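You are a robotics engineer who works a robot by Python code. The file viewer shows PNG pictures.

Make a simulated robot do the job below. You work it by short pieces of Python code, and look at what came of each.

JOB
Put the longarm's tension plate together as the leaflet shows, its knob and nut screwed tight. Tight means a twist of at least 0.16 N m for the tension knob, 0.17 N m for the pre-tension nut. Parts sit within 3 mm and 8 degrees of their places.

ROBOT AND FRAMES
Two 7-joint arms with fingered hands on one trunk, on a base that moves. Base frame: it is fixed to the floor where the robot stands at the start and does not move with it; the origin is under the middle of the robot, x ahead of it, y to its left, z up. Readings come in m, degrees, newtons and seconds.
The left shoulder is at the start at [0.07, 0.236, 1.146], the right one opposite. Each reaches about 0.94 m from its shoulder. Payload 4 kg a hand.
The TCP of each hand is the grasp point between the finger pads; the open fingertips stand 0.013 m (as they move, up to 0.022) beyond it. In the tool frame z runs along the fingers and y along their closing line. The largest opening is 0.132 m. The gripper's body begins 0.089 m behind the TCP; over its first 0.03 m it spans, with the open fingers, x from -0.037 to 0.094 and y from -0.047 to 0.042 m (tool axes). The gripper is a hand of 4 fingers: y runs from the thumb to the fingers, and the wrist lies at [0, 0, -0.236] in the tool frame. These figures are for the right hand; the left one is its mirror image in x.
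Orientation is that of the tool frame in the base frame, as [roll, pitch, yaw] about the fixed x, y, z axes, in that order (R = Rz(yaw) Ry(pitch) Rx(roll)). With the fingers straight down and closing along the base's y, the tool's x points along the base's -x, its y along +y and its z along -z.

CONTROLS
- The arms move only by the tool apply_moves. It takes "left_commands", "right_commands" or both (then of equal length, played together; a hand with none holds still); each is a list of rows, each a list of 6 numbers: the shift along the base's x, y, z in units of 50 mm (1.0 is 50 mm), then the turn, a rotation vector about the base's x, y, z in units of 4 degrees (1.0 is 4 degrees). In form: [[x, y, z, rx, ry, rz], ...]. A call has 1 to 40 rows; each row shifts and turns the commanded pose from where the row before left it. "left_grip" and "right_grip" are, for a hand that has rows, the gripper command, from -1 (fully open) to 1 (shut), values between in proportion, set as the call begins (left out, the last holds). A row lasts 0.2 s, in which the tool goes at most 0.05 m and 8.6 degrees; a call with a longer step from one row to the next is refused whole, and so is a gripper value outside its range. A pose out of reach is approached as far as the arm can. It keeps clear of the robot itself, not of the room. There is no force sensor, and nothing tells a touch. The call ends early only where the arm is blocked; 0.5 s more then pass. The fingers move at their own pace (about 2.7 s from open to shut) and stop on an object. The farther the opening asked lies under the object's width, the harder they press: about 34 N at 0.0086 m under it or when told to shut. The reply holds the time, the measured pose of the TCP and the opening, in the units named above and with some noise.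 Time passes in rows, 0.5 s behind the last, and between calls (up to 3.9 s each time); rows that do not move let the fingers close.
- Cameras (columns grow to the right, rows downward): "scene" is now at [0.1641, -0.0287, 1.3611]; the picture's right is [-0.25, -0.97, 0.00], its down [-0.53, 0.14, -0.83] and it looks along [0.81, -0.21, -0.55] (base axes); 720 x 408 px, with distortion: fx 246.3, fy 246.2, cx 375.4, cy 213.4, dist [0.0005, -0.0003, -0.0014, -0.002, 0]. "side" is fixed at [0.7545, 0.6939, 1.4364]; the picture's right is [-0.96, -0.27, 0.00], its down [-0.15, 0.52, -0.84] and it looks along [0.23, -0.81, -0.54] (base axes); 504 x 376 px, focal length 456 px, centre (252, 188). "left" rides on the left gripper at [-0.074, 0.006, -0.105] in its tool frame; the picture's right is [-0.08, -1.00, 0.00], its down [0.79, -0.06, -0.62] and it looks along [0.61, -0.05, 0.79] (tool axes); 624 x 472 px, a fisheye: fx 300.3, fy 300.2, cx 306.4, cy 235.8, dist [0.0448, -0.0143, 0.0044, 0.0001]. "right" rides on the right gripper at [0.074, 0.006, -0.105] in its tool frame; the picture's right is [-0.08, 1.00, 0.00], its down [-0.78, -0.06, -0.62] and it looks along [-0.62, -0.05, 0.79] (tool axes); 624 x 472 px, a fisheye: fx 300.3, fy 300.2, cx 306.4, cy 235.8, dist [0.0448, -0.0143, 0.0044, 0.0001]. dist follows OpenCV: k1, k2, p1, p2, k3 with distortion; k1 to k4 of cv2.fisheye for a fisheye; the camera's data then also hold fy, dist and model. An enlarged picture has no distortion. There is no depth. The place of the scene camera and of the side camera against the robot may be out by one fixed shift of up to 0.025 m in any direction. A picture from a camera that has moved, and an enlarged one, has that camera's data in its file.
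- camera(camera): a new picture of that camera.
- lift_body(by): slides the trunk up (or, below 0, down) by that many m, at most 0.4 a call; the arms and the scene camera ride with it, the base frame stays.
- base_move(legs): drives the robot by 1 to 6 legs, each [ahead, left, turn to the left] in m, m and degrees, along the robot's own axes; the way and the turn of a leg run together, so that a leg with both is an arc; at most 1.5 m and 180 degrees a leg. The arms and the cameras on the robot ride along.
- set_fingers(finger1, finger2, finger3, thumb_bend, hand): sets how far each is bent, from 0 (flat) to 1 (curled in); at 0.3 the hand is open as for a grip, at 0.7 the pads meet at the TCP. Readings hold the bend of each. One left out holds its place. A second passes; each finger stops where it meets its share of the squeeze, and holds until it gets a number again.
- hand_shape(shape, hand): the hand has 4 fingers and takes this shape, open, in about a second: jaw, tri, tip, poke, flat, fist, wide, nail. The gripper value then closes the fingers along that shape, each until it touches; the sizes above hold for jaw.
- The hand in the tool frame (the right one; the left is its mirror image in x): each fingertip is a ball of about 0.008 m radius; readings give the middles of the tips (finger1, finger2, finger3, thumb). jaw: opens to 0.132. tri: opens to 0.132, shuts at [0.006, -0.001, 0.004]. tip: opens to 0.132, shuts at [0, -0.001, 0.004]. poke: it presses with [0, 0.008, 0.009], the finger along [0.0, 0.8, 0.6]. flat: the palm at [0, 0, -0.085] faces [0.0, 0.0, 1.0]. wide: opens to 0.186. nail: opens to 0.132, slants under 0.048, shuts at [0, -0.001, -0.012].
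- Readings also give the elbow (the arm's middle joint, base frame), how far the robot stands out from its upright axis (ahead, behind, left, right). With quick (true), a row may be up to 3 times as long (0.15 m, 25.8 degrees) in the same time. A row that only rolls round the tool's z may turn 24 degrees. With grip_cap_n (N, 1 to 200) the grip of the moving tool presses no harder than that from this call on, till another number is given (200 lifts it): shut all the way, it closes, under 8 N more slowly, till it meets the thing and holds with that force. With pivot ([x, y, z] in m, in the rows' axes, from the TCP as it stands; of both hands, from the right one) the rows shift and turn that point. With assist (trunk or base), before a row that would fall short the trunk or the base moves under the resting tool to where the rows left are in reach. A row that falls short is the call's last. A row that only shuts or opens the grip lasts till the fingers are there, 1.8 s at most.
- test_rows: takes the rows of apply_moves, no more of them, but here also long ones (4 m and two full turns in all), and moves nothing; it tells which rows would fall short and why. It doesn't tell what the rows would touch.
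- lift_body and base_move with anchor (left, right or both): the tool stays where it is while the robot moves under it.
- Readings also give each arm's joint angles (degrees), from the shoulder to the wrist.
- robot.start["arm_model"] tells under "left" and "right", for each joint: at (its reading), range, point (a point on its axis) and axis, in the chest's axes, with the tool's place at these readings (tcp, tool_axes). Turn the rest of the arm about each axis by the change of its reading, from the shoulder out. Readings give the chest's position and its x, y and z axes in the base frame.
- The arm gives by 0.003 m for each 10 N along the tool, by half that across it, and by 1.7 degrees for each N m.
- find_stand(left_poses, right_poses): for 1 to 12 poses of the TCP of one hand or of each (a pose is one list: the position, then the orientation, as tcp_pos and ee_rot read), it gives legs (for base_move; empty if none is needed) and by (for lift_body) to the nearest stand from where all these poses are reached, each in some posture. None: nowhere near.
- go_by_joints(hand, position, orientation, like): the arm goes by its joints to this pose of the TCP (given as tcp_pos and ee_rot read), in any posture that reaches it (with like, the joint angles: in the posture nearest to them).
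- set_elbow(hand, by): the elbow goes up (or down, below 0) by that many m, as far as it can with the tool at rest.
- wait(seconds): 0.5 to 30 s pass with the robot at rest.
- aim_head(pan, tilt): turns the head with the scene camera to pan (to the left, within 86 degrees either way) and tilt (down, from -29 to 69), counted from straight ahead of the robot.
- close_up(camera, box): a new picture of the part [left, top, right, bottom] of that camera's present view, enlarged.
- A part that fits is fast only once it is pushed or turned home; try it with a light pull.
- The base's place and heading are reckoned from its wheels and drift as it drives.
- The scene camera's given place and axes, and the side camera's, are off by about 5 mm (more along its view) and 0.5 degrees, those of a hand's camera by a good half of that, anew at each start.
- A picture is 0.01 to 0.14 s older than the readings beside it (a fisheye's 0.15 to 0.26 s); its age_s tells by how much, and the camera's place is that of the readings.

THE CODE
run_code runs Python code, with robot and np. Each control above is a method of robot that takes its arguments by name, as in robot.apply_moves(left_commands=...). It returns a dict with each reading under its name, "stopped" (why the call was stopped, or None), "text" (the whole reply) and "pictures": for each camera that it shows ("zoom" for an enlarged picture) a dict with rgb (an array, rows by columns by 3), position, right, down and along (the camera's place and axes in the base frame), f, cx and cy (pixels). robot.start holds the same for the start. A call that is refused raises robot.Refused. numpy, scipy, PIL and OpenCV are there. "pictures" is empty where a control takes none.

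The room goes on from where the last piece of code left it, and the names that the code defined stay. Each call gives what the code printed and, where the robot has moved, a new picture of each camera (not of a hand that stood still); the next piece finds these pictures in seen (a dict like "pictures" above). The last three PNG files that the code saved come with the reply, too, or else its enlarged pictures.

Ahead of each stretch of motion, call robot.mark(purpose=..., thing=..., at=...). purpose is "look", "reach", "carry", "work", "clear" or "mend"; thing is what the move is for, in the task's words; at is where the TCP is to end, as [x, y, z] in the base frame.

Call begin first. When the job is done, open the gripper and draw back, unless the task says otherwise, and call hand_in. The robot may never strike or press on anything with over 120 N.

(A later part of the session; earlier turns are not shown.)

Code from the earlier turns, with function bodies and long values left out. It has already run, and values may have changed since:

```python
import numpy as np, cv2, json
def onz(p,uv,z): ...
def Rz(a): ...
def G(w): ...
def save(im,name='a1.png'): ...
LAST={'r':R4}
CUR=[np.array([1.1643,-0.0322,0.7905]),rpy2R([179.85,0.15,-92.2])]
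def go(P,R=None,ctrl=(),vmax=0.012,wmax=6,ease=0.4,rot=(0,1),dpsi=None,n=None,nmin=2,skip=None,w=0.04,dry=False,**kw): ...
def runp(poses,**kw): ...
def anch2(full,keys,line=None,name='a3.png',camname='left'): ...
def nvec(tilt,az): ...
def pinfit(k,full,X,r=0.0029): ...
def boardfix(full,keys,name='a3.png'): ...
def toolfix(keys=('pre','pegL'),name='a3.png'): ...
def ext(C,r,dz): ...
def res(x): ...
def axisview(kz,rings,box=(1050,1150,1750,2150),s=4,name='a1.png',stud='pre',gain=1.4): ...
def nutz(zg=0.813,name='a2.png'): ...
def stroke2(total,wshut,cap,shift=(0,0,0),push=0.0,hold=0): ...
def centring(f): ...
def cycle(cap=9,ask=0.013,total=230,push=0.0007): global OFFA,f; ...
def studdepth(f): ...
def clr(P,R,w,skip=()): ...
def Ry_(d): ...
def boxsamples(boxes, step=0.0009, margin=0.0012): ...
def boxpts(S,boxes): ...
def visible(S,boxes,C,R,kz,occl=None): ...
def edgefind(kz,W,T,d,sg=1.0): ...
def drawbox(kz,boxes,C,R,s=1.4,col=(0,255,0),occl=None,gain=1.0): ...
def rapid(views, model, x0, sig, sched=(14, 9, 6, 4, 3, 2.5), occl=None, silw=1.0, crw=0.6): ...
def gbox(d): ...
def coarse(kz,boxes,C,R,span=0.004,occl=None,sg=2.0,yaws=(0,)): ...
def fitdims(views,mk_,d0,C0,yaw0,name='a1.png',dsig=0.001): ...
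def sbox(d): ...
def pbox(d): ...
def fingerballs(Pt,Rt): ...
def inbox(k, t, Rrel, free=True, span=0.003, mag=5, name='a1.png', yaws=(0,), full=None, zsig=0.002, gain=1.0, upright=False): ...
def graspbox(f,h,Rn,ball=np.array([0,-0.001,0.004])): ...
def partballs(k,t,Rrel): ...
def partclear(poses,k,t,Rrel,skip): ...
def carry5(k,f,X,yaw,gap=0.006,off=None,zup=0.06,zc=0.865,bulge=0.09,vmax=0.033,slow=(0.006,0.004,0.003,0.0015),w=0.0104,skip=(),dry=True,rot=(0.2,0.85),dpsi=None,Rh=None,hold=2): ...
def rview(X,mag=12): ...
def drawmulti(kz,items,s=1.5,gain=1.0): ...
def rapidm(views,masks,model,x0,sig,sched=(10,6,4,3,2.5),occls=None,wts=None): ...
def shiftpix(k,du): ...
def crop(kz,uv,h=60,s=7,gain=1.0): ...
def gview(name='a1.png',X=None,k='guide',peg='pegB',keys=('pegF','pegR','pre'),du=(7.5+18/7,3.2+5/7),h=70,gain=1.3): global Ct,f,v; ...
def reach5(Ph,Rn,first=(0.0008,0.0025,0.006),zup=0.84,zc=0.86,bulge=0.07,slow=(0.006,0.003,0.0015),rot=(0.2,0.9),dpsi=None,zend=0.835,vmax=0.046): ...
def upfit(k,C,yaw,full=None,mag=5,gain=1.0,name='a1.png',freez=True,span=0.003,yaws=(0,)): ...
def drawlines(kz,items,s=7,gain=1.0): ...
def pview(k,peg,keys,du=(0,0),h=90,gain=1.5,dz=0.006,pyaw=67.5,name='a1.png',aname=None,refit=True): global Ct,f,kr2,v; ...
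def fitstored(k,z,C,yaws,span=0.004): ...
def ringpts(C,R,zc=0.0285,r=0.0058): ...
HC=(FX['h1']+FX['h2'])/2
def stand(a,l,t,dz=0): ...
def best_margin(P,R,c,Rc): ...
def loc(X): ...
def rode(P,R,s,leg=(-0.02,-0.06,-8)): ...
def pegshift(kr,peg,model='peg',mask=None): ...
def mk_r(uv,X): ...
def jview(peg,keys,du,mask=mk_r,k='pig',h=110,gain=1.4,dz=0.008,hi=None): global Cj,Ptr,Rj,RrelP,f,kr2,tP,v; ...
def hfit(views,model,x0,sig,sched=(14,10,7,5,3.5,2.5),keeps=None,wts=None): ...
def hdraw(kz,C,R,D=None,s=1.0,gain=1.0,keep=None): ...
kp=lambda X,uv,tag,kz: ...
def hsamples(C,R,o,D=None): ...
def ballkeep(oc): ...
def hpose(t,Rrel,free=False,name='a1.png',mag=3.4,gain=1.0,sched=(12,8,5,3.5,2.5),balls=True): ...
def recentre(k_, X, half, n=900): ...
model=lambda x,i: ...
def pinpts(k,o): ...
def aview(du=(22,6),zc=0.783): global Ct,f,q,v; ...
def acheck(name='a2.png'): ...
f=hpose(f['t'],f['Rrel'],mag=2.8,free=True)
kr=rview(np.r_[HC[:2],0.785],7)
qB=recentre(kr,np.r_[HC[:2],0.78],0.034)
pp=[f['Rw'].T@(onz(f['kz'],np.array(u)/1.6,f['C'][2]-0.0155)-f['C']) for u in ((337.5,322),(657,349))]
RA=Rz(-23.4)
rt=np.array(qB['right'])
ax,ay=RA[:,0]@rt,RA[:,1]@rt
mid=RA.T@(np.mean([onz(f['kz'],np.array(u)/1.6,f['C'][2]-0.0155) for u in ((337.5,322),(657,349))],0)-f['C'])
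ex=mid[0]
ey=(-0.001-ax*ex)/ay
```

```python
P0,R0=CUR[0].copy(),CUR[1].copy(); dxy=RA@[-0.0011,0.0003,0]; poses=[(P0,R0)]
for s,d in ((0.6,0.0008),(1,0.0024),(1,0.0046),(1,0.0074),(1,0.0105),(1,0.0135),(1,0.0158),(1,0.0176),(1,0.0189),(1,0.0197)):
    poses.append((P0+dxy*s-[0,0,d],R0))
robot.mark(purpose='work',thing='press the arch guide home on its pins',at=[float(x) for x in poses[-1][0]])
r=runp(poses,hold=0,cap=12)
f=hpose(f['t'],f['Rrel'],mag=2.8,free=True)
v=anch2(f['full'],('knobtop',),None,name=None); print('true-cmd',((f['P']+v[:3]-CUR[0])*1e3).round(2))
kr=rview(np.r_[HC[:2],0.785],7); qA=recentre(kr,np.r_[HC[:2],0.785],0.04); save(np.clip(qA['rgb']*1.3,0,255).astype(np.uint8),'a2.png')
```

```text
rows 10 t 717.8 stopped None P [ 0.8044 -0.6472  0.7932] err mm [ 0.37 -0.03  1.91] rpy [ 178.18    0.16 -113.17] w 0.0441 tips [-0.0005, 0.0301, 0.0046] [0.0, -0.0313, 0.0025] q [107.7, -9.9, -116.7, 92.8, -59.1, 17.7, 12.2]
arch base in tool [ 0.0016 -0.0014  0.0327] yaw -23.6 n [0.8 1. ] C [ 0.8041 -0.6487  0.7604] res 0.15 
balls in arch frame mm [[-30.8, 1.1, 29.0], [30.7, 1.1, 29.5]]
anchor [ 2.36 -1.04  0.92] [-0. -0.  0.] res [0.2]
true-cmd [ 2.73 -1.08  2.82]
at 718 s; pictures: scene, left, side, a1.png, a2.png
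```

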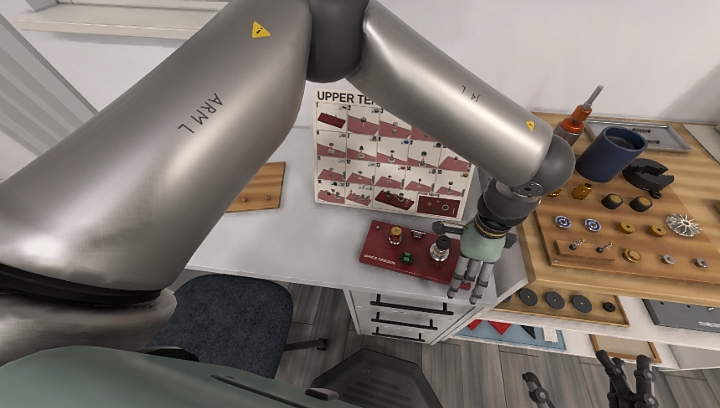

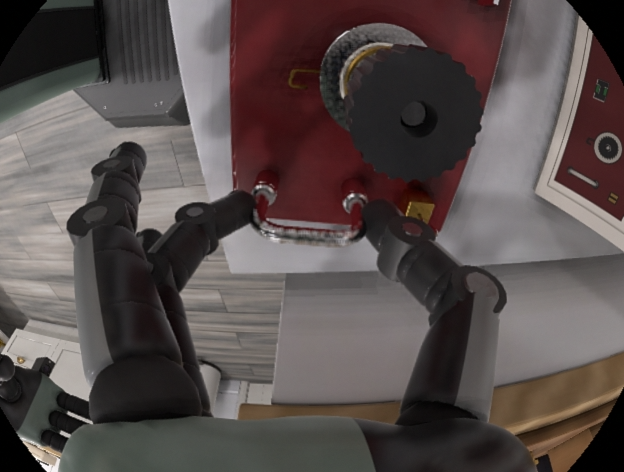

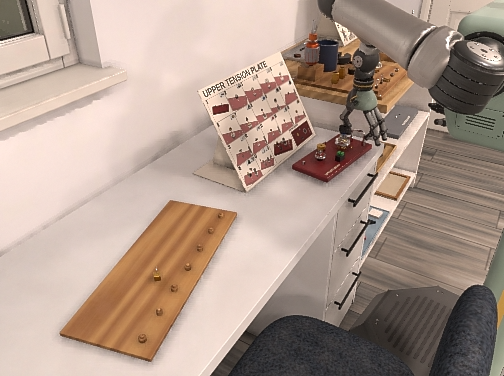

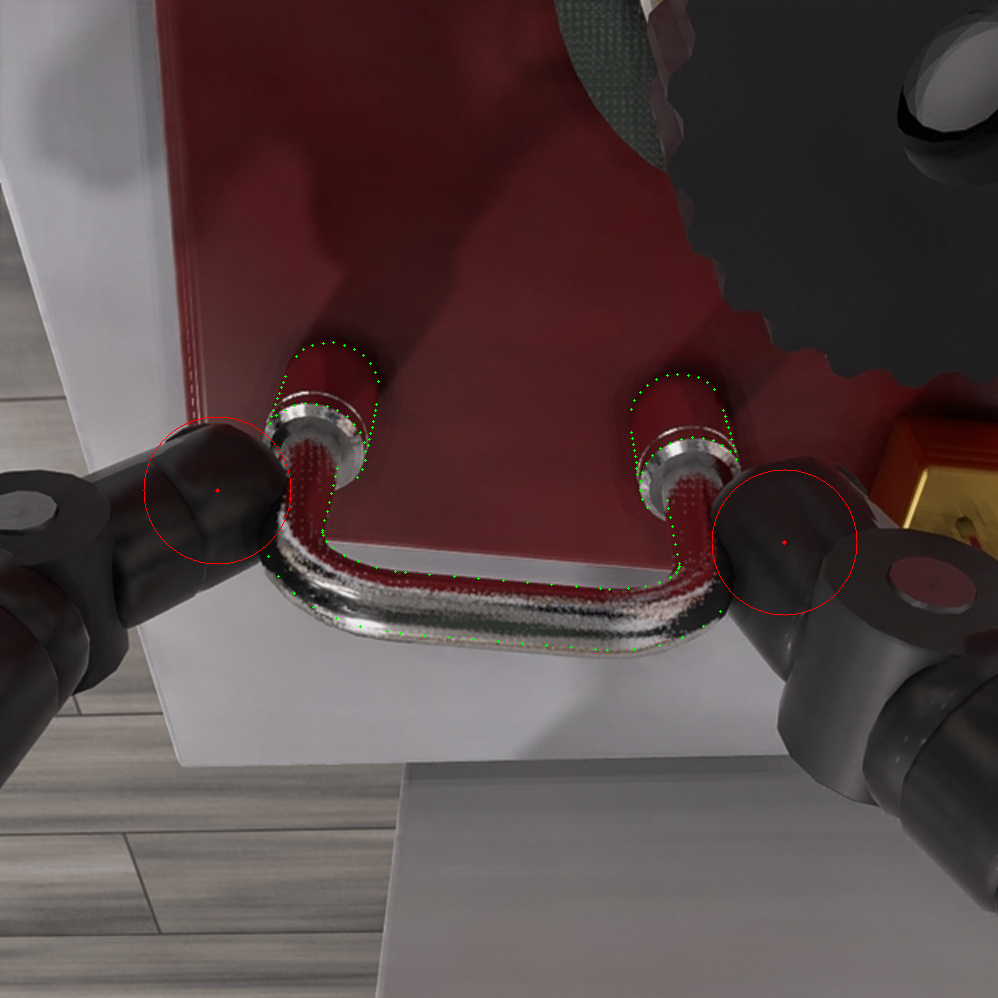

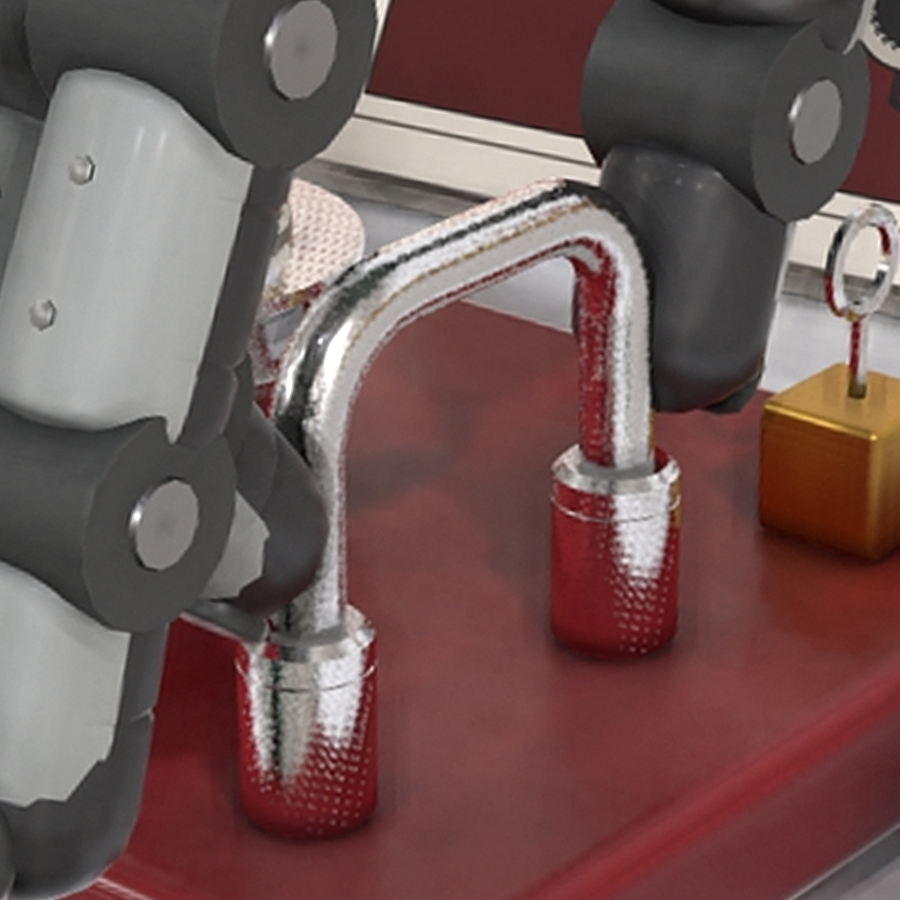

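```python
P0,R0=CUR[0].copy(),CUR[1].copy(); dl=RA@[0,-0.0004,0]
r=runp([(P0,R0),(P0+dl-[0,0,0.0008],R0),(P0+dl-[0,0,0.0014],R0)])
f=hpose(f['t'],f['Rrel'],mag=2.8,free=True,name=None)
if r['left_width']>0.04:
    P0=CUR[0].copy()
    robot.mark(purpose='work',thing='light pull on the arch guide',at=[float(x) for x in P0+[0,0,0.008]])
    r=runp([(P0,R0)]+[(P0+[0,0,d],R0) for d in (0.0015,0.003,0.0037)],cap=12)
    P0=CUR[0].copy()
    r=runp([(P0,R0)]+[(P0+[0,0,d],R0) for d in (0.0001,0.0003,0.0006,0.001,0.0018,0.0028,0.0038,0.0045)],cap=3,hold=1)
    f=hpose(f['t']+[0,0,0.002],f['Rrel'],mag=2.8,free=True)
    v=anch2(f['full'],('knobtop',),None,name=None); print('true-cmd',((f['P']+v[:3]-CUR[0])*1e3).round(2))
    kr=rview(np.r_[HC[:2],0.785],7); qB=recentre(kr,np.r_[HC[:2],0.785],0.04); save(np.clip(qB['rgb']*1.3,0,255).astype(np.uint8),'a2.png')
```

```text
rows 2 t 718.6 stopped None P [ 0.8044 -0.647   0.7928] err mm [0.56 0.51 2.95] rpy [ 178.25    0.12 -113.13] w 0.0441 tips [-0.0005, 0.0301, 0.0046] [-0.0007, -0.0314, 0.0031] q [107.7, -9.9, -116.7, 92.9, -59.0, 17.5, 12.3]
arch base in tool [ 0.0011 -0.0013  0.0323] yaw -23.7 n [0.7 0.7] C [ 0.8043 -0.6481  0.7605] res 0.16 
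balls in arch frame mm [[-30.8, 0.8, 28.5], [30.7, 1.6, 28.5]]
rows 3 t 719.4 stopped None P [ 0.8058 -0.6486  0.7939] err mm [ 1.98 -1.    0.39] rpy [ 178.1     0.25 -113.06] w 0.0441 tips [-0.0005, 0.0301, 0.0046] [-0.0007, -0.0314, 0.0031] q [107.8, -9.9, -116.6, 92.8, -59.2, 17.8, 12.2]
rows 9 t 721.2 stopped None P [ 0.8043 -0.65    0.7984] err mm [ 0.53 -2.48  0.3 ] rpy [ 178.05    0.15 -113.15] w 0.0459 tips [0.0, 0.0314, 0.0047] [-0.0004, -0.0333, 0.0031] q [108.2, -9.7, -116.2, 93.1, -59.5, 18.2, 12.3]
arch base in tool [ 0.0009 -0.0017  0.0337] yaw -23.5 n [ 0.8 -0.1] C [ 0.8045 -0.651   0.7646] res 0.19 
balls in arch frame mm [[-32.5, 0.5, 29.7], [32.2, 1.4, 29.9]]
anchor [ 1.95  1.37 -0.01] [ 0. -0.  0.] res [0.2]
true-cmd [ 2.48 -1.12  0.3 ]
at 721 s; pictures: scene, left, side, a1.png, a2.png
```

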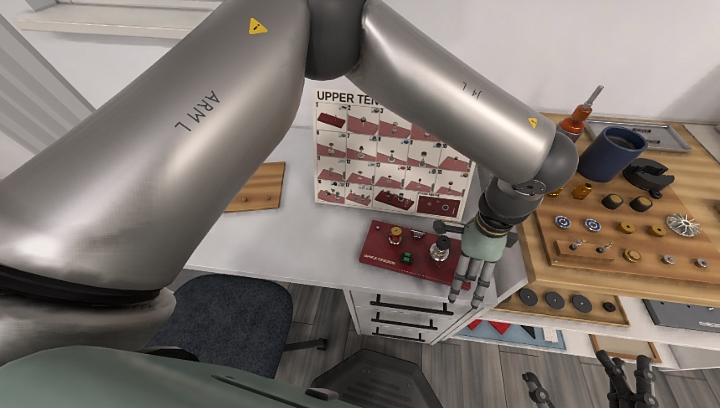

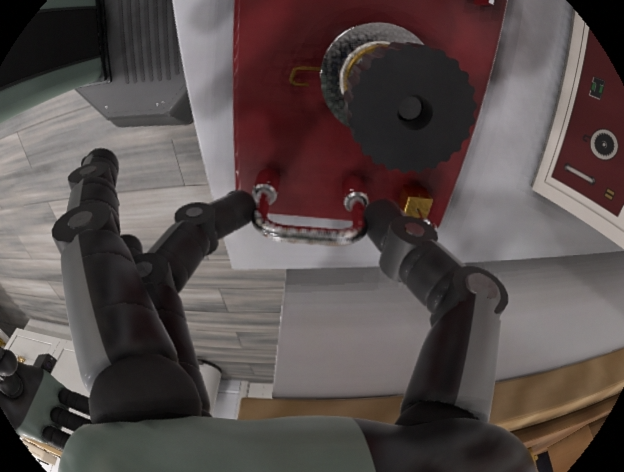

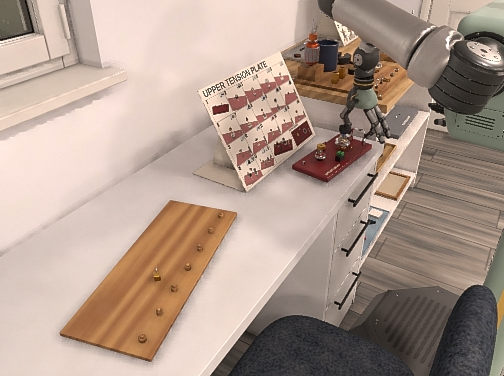

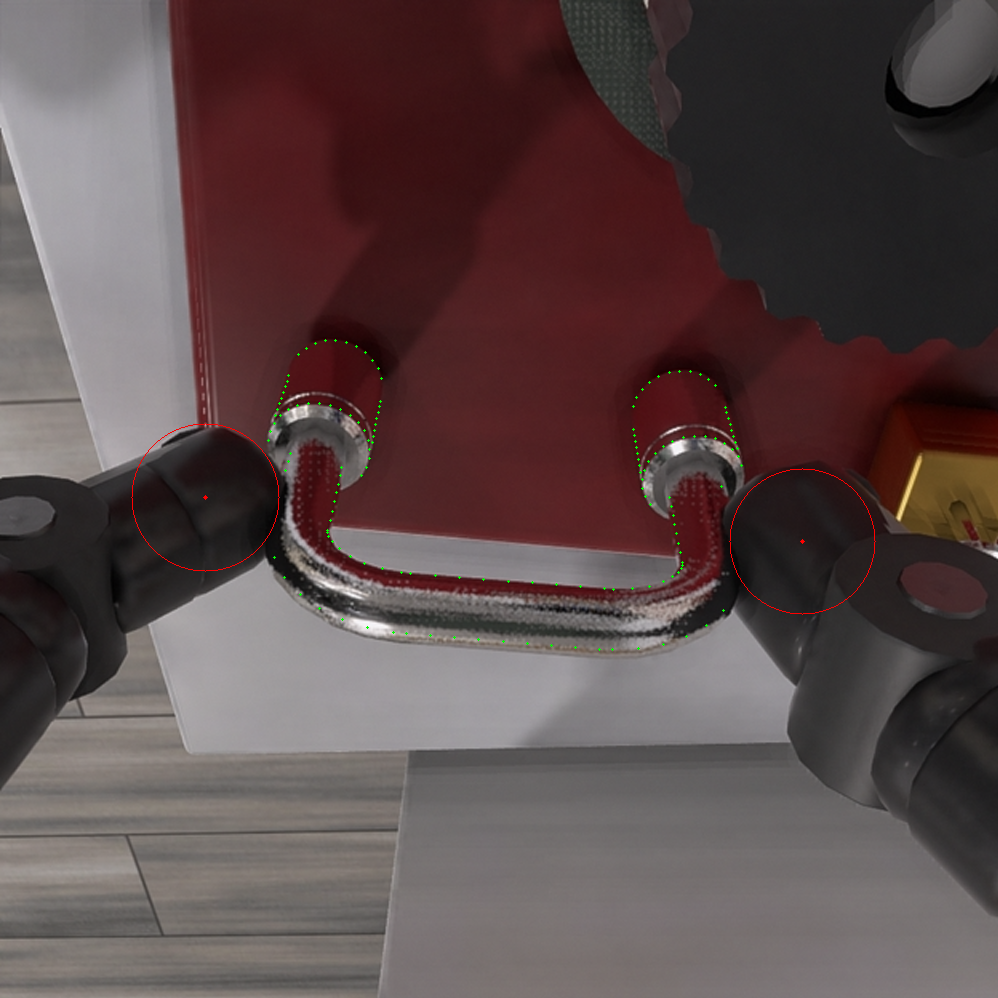

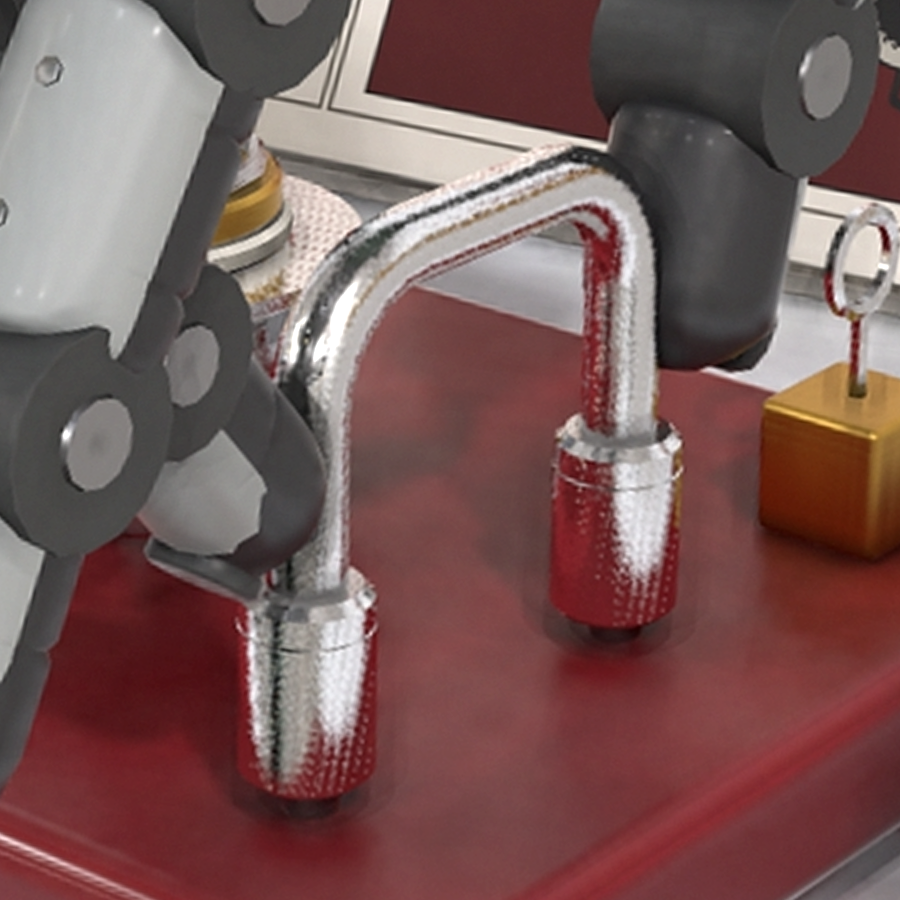

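```python
P0,R0=CUR[0].copy(),CUR[1].copy(); dl=RA@[0,0.0003,0]
robot.mark(purpose='work',thing='lift the arch guide clear and seat it again',at=[float(x) for x in P0-[0,0,0.004]])
poses=[(P0,R0)]+[(P0+dl+[0,0,d],R0) for d in (0.0015,0.005,0.009,0.012,0.013,0.012,0.010,0.0075,0.0045,0.0015,-0.0012,-0.003,-0.0042)]
r=runp(poses,cap=8,hold=0)
f=hpose(f['t'],f['Rrel'],mag=2.8,free=True)
v=anch2(f['full'],('knobtop',),None,name=None); print('true-cmd',((f['P']+v[:3]-CUR[0])*1e3).round(2))
kr=rview(np.r_[HC[:2],0.785],7); qA=recentre(kr,np.r_[HC[:2],0.785],0.04); save(np.clip(qA['rgb']*1.3,0,255).astype(np.uint8),'a2.png')
```

```text
rows 13 t 724.1 stopped None P [ 0.8049 -0.6506  0.7944] err mm [ 0.97 -3.3   0.55] rpy [ 178.14    0.04 -113.16] w 0.0445 tips [-0.0005, 0.0303, 0.0046] [0.0004, -0.0312, 0.0038] q [108.5, -10.1, -117.1, 93.0, -58.4, 18.4, 12.7]
arch base in tool [ 0.001  -0.0017  0.0336] yaw -23.7 n [ 0.8 -0.1] C [ 0.8051 -0.6517  0.7607] res 0.2 
balls in arch frame mm [[-31.4, 1.1, 29.7], [30.1, 0.7, 29.2]]
anchor [2.06 1.16 0.07] [ 0. -0.  0.] res [0.2]
true-cmd [ 3.02 -2.14  0.62]
at 724 s; pictures: scene, left, side, a1.png, a2.png
```

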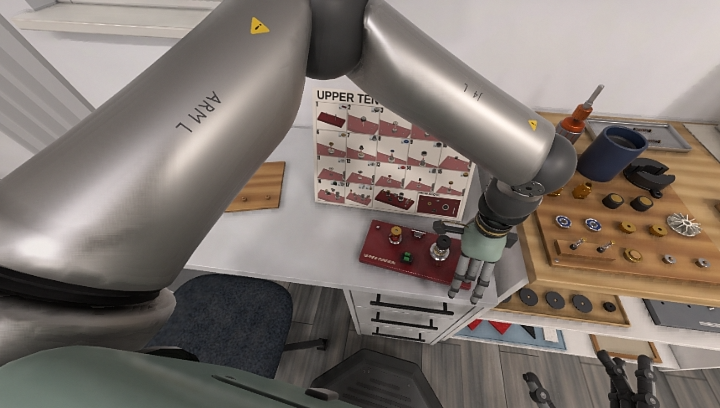

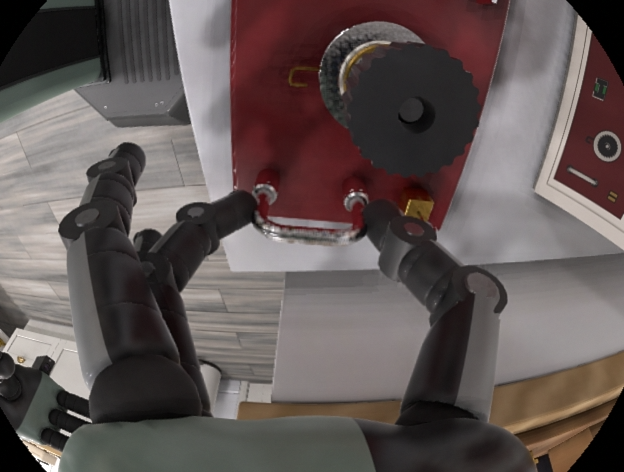

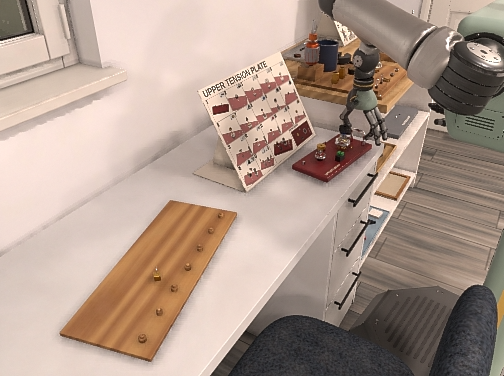

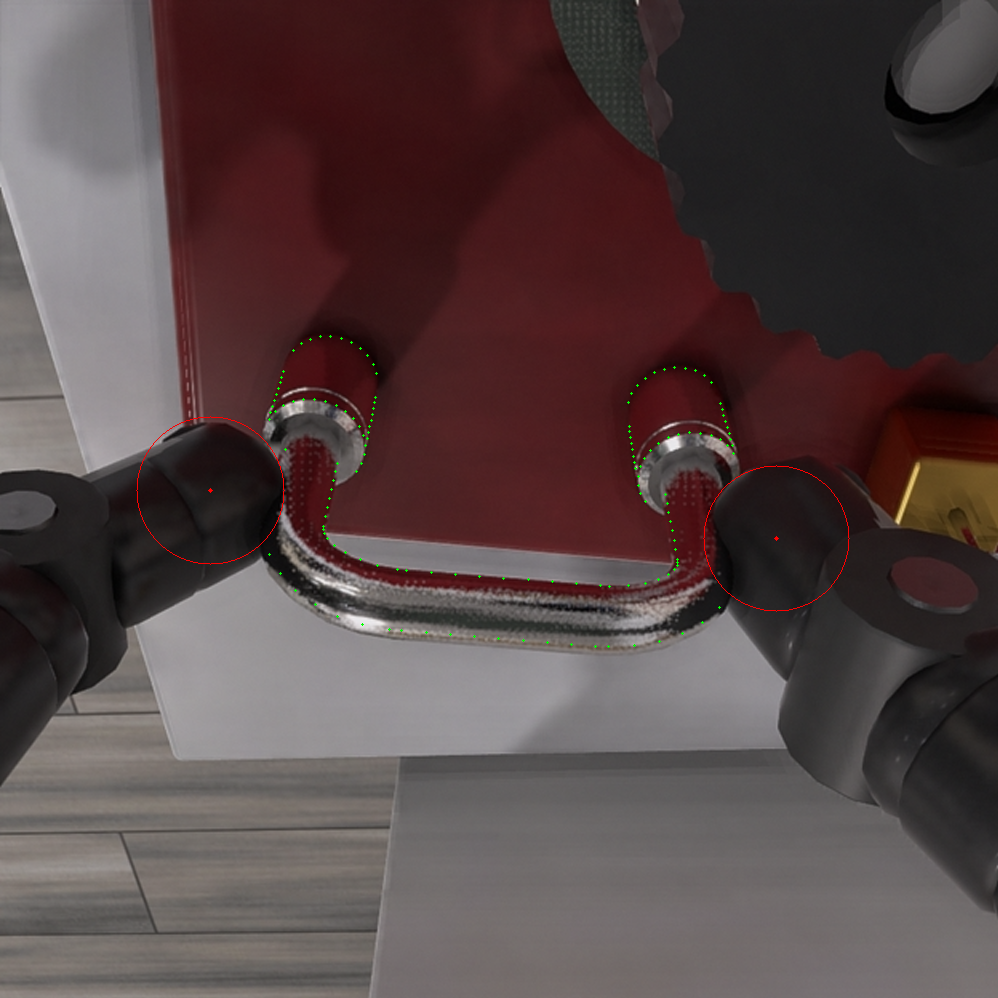

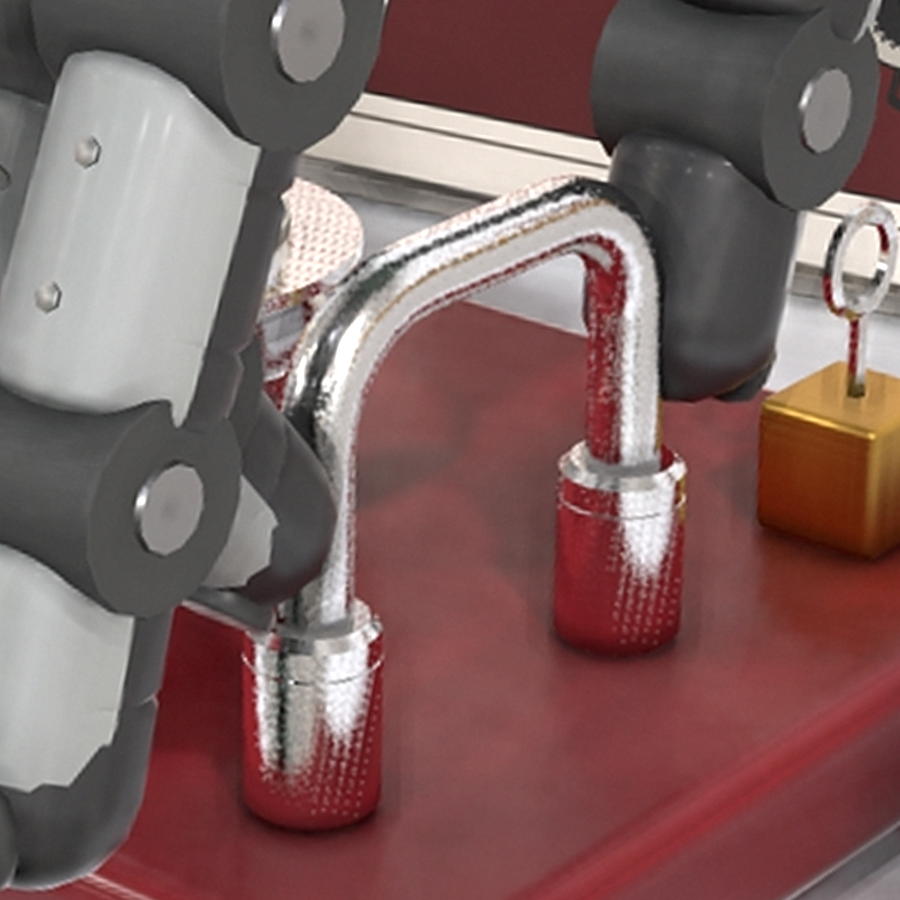

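```python
P0,R0=CUR[0].copy(),CUR[1].copy(); PGRIP=P0.copy(); tS=f['t'].copy(); RS=f['Rrel'].copy()
robot.mark(purpose='reach',thing="top of the arch guide's bar, to press it home",at=[float(x) for x in P0+[0,0,0.028]])
r=runp([(P0,R0)]+[(P0+[0,0,d],R0) for d in (0.0003,0.002,0.008,0.018,0.028,0.0345)],grip=G(0.054),cap=9)
P1=CUR[0]+RA@[0,-0.0002,0]
r=runp([(CUR[0],R0)]+[(P1,R0)]*4+[(P1-[0,0,0.001],R0),(P1-[0,0,0.002],R0)],grip=1.0,cap=15)
f=hpose(tS+R0.T@[0,0,-0.0325],RS,mag=2.8)
acheck()
print(r['left_fingertips'])
```

```text
rows 6 t 726.6 stopped None P [ 0.8072 -0.6494  0.8273] err mm [ 3.26 -2.15 -1.05] rpy [ 178.12    0.04 -113.06] w 0.0533 tips [-0.0006, 0.0356, 0.0049] [-0.0001, -0.037, 0.0038] q [111.7, -8.7, -114.3, 94.2, -60.5, 21.3, 12.7]
rows 6 t 730.1 stopped None P [ 0.8049 -0.6492  0.8271] err mm [ 1.   -1.73  0.78] rpy [ 178.11    0.25 -113.2 ] w 0.0002 tips [-0.0002, 0.0044, 0.0043] [-0.0004, -0.0082, 0.0028] q [111.6, -8.8, -114.3, 94.2, -60.5, 21.2, 12.7]
arch base in tool [ 0.0006 -0.0026  0.0643] yaw -23.2 n [-0. -0.] C [ 0.8052 -0.6497  0.7627] res 0.24 
balls in arch frame mm [[-5.0, 0.5, 60.2], [7.6, 0.7, 61.3]]
right shift [0.003  0.0009] 0.43
[[-0.0228, 0.0861, 0.0001], [-0.0002, 0.0044, 0.0043], [0.0233, 0.0838, 0.0011], [-0.0004, -0.0082, 0.0028]]
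at 730 s; pictures: scene, left, side, a1.png, a2.png
```

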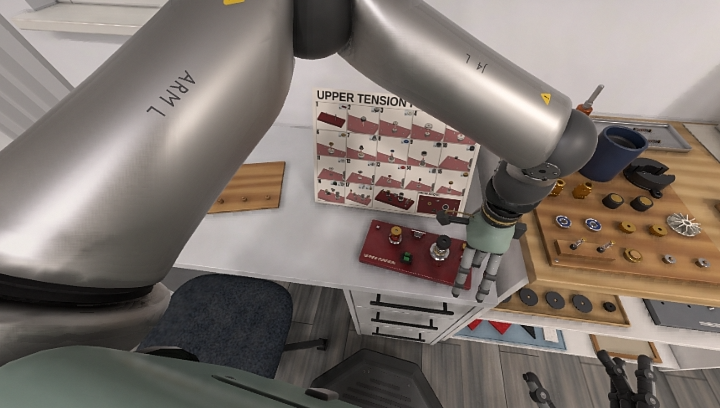

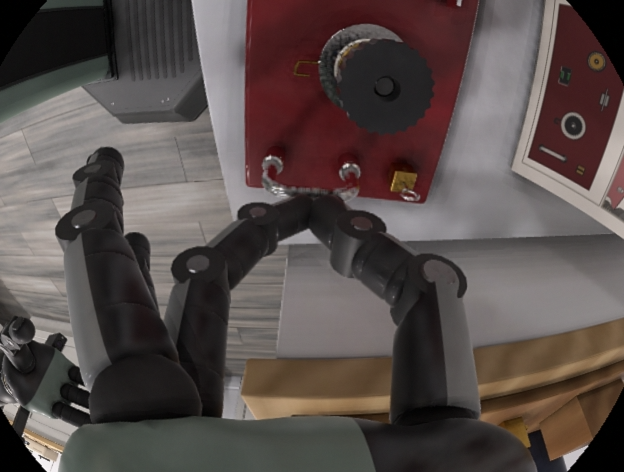

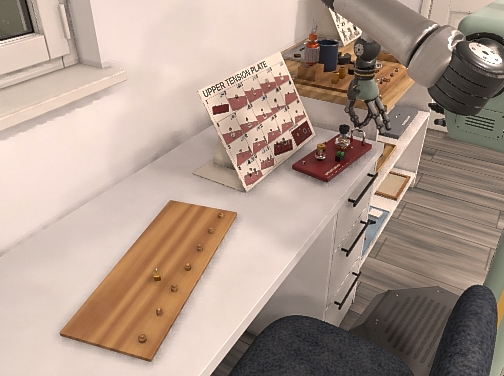

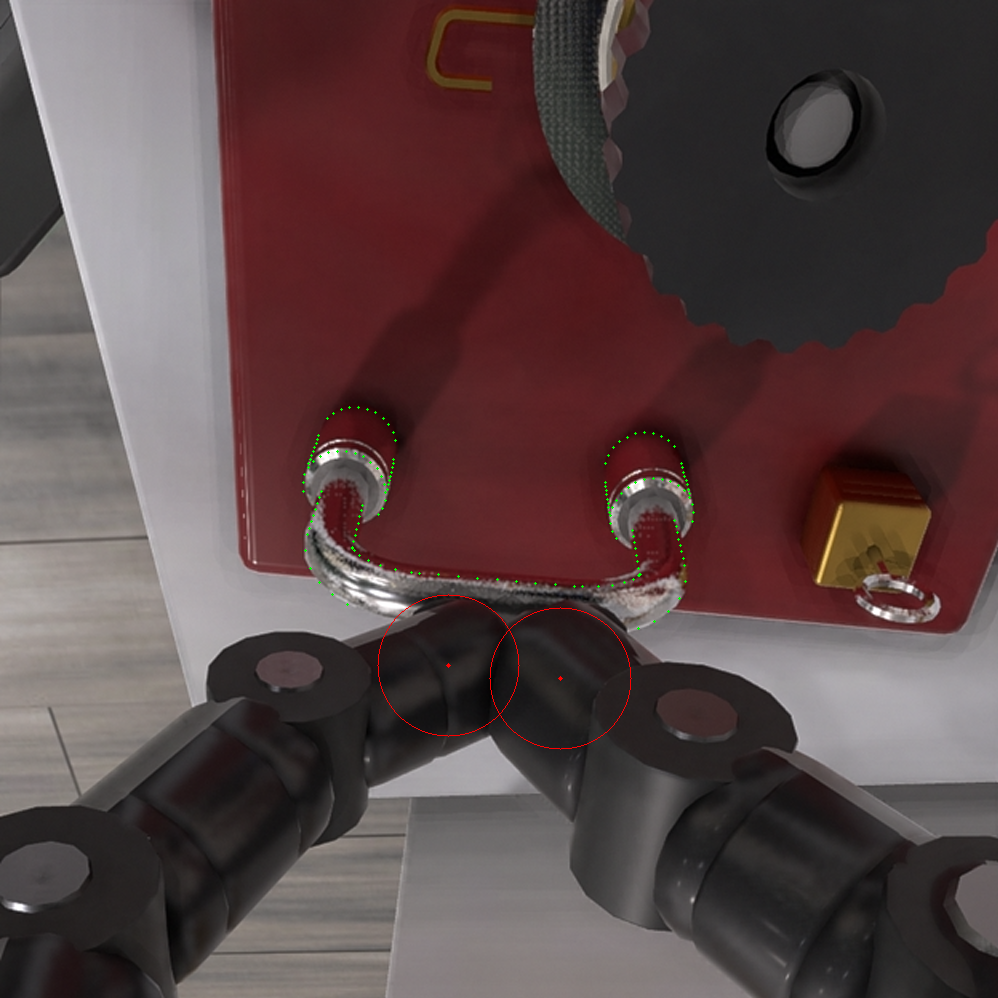

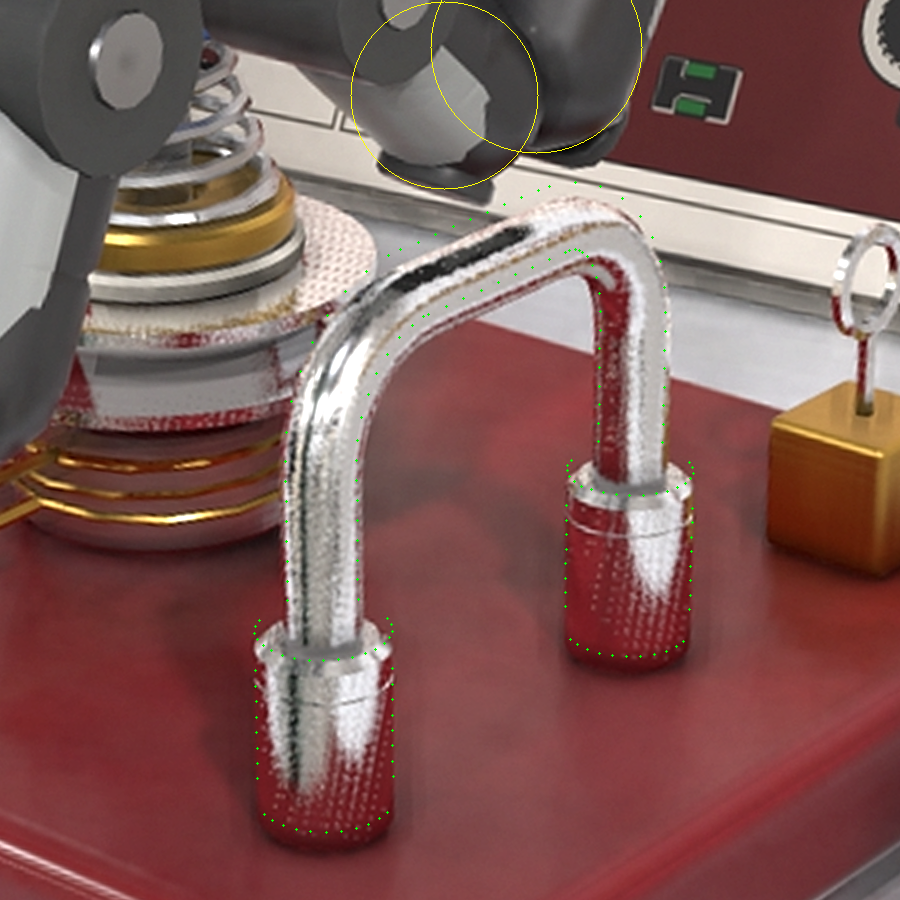

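```python
P0,R0=CUR[0].copy(),CUR[1].copy(); dl=RA@[-0.0009,-0.0006,0]; PTOP=P0+dl
robot.mark(purpose='work',thing='press the arch guide home from above',at=[float(x) for x in P0+dl-[0,0,0.012]])
r=runp([(P0,R0)]+[(P0+dl*s-[0,0,d],R0) for s,d in ((0.7,0.001),(1,0.003),(1,0.005),(1,0.0072),(1,0.0094),(1,0.011))],cap=25)
def topview():
    global f,v,qA
    f=hpose(f['t'],f['Rrel'],mag=2.8,sched=(16,12,8,5,3.5,2.5))
    v=anch2(f['full'],('knobtop',),None,name=None); print('true-cmd',((f['P']+v[:3]-CUR[0])*1e3).round(2),LAST['r']['left_fingertips'])
    kr=rview(np.r_[HC[:2],0.79],6); qA=recentre(kr,np.r_[HC[:2],0.795],0.045); save(np.clip(qA['rgb']*1.3,0,255).astype(np.uint8),'a2.png')
f['t']=f['t']-[0,0,0.005]; topview()
```

```text
rows 6 t 731.6 stopped None P [ 0.8037 -0.6502  0.8213] err mm [ 0.92 -2.56  5.9 ] rpy [ 178.34    0.01 -113.09] w 0.0002 tips [-0.0002, 0.0044, 0.0043] [0.0005, -0.0065, 0.0026] q [110.9, -9.3, -114.7, 93.8, -60.3, 20.4, 12.8]
arch base in tool [-0.0006 -0.0035  0.0585] yaw -23.4 n [ 0. -0.] C [ 0.8056 -0.6504  0.7627] res 0.18 
balls in arch frame mm [[-6.3, -0.4, 54.4], [4.7, -1.1, 55.8]]
anchor [1.45 0.41 0.17] [ 0. -0.  0.] res [0.1]
true-cmd [ 2.37 -2.15  6.08] [[-0.0234, 0.0785, 0.0039], [-0.0002, 0.0044, 0.0043], [0.0227, 0.0775, 0.0033], [0.0005, -0.0065, 0.0026]]
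at 732 s; pictures: scene, left, side, a1.png, a2.png
```

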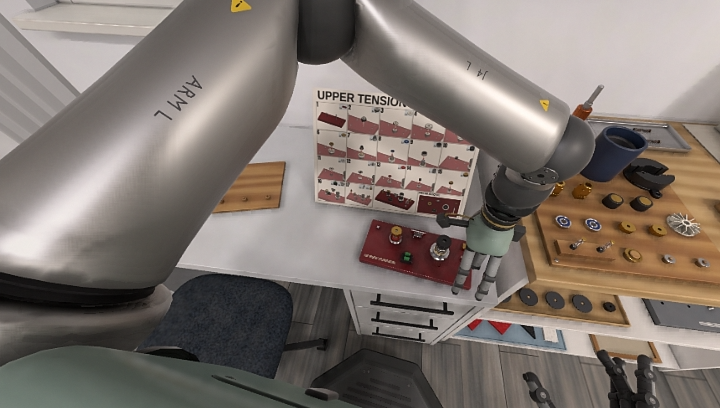

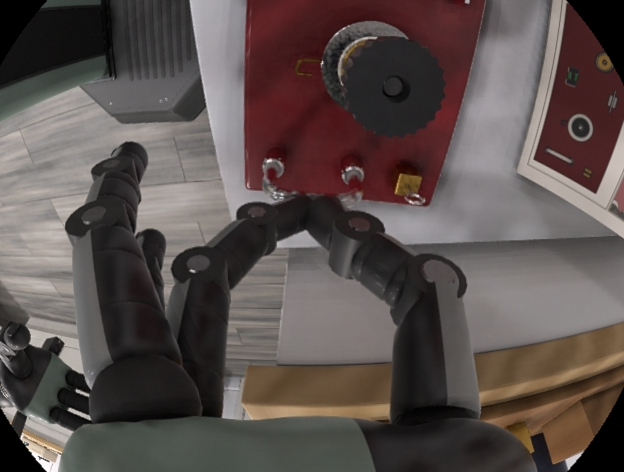

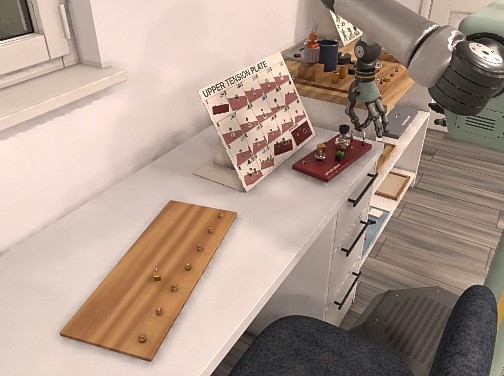

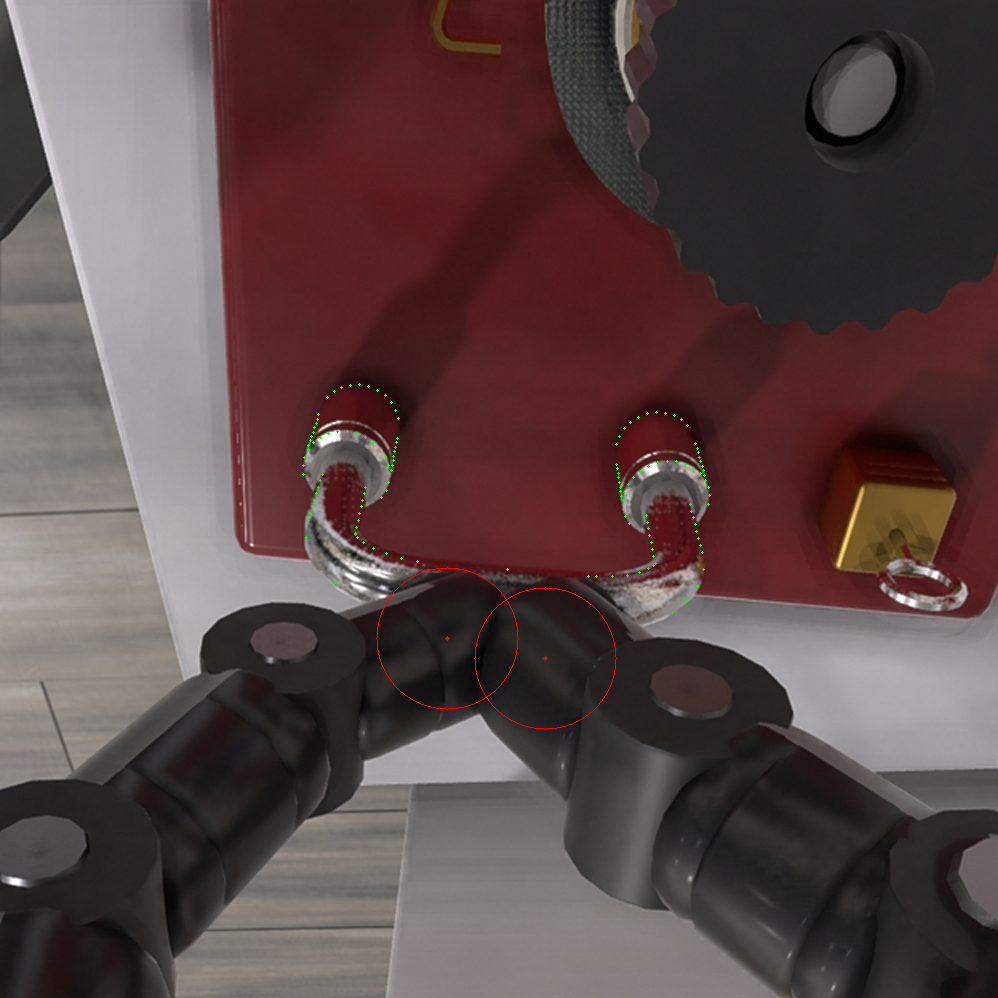

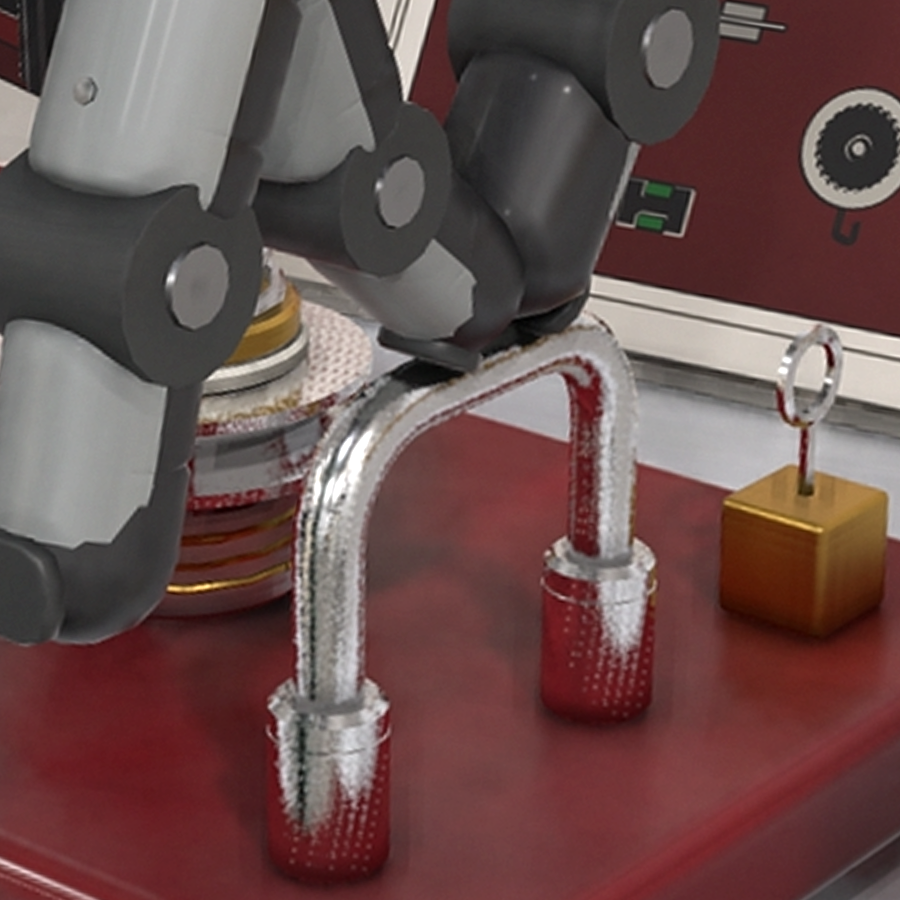

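```python
q18=qA; P0,R0=CUR[0].copy(),CUR[1].copy(); dl=RA@[0,0.0002,0]
r=runp([(P0,R0)]+[(P0+dl-[0,0,d],R0) for d in (0.0013,0.003,0.0042)],cap=34)
topview()
def qdiff(a,b,boxes):
    A=cv2.cvtColor(a['rgb'],cv2.COLOR_RGB2GRAY).astype(np.float32); B=cv2.cvtColor(b['rgb'],cv2.COLOR_RGB2GRAY).astype(np.float32); out=[]
    for x0,y0,x1,y1 in boxes:
        m=cv2.matchTemplate(B[y0-20:y1+20,x0-20:x1+20],A[y0:y1,x0:x1],cv2.TM_CCOEFF_NORMED); i,j=np.unravel_index(m.argmax(),m.shape); out.append((int(j-20),int(i-20),round(float(m.max()),2)))
    return out
BX=[(255,670,400,770),(530,530,670,620),(715,460,860,600)]
print('front collar, back collar, pigtail (9.5 px/mm)',qdiff(q18,qA,BX))
```

```text
rows 3 t 732.4 stopped None P [ 0.8043 -0.6495  0.8199] err mm [ 1.4  -2.04  8.71] rpy [ 178.35    0.01 -113.13] w 0.0002 tips [-0.0002, 0.0044, 0.0043] [-0.0006, -0.0055, 0.0024] q [110.8, -9.2, -114.7, 93.8, -60.2, 20.2, 12.8]
arch base in tool [-0.0007 -0.0034  0.0581] yaw -23.3 n [ 0. -0.] C [ 0.8062 -0.6496  0.7617] res 0.21 
balls in arch frame mm [[-6.3, -0.5, 54.0], [3.7, -0.1, 55.6]]
anchor [ 0.92 -0.43  0.29] [-0. -0.  0.] res [0.1]
true-cmd [ 2.32 -2.47  8.99] [[-0.0234, 0.0785, 0.0039], [-0.0002, 0.0044, 0.0043], [0.0227, 0.0775, 0.0033], [-0.0006, -0.0055, 0.0024]]
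front collar, back collar, pigtail (9.5 px/mm) [(8, -1, 0.95), (8, -1, 0.97), (9, -1, 1.0)]
at 732 s; pictures: scene, side, a1.png, a2.png
```

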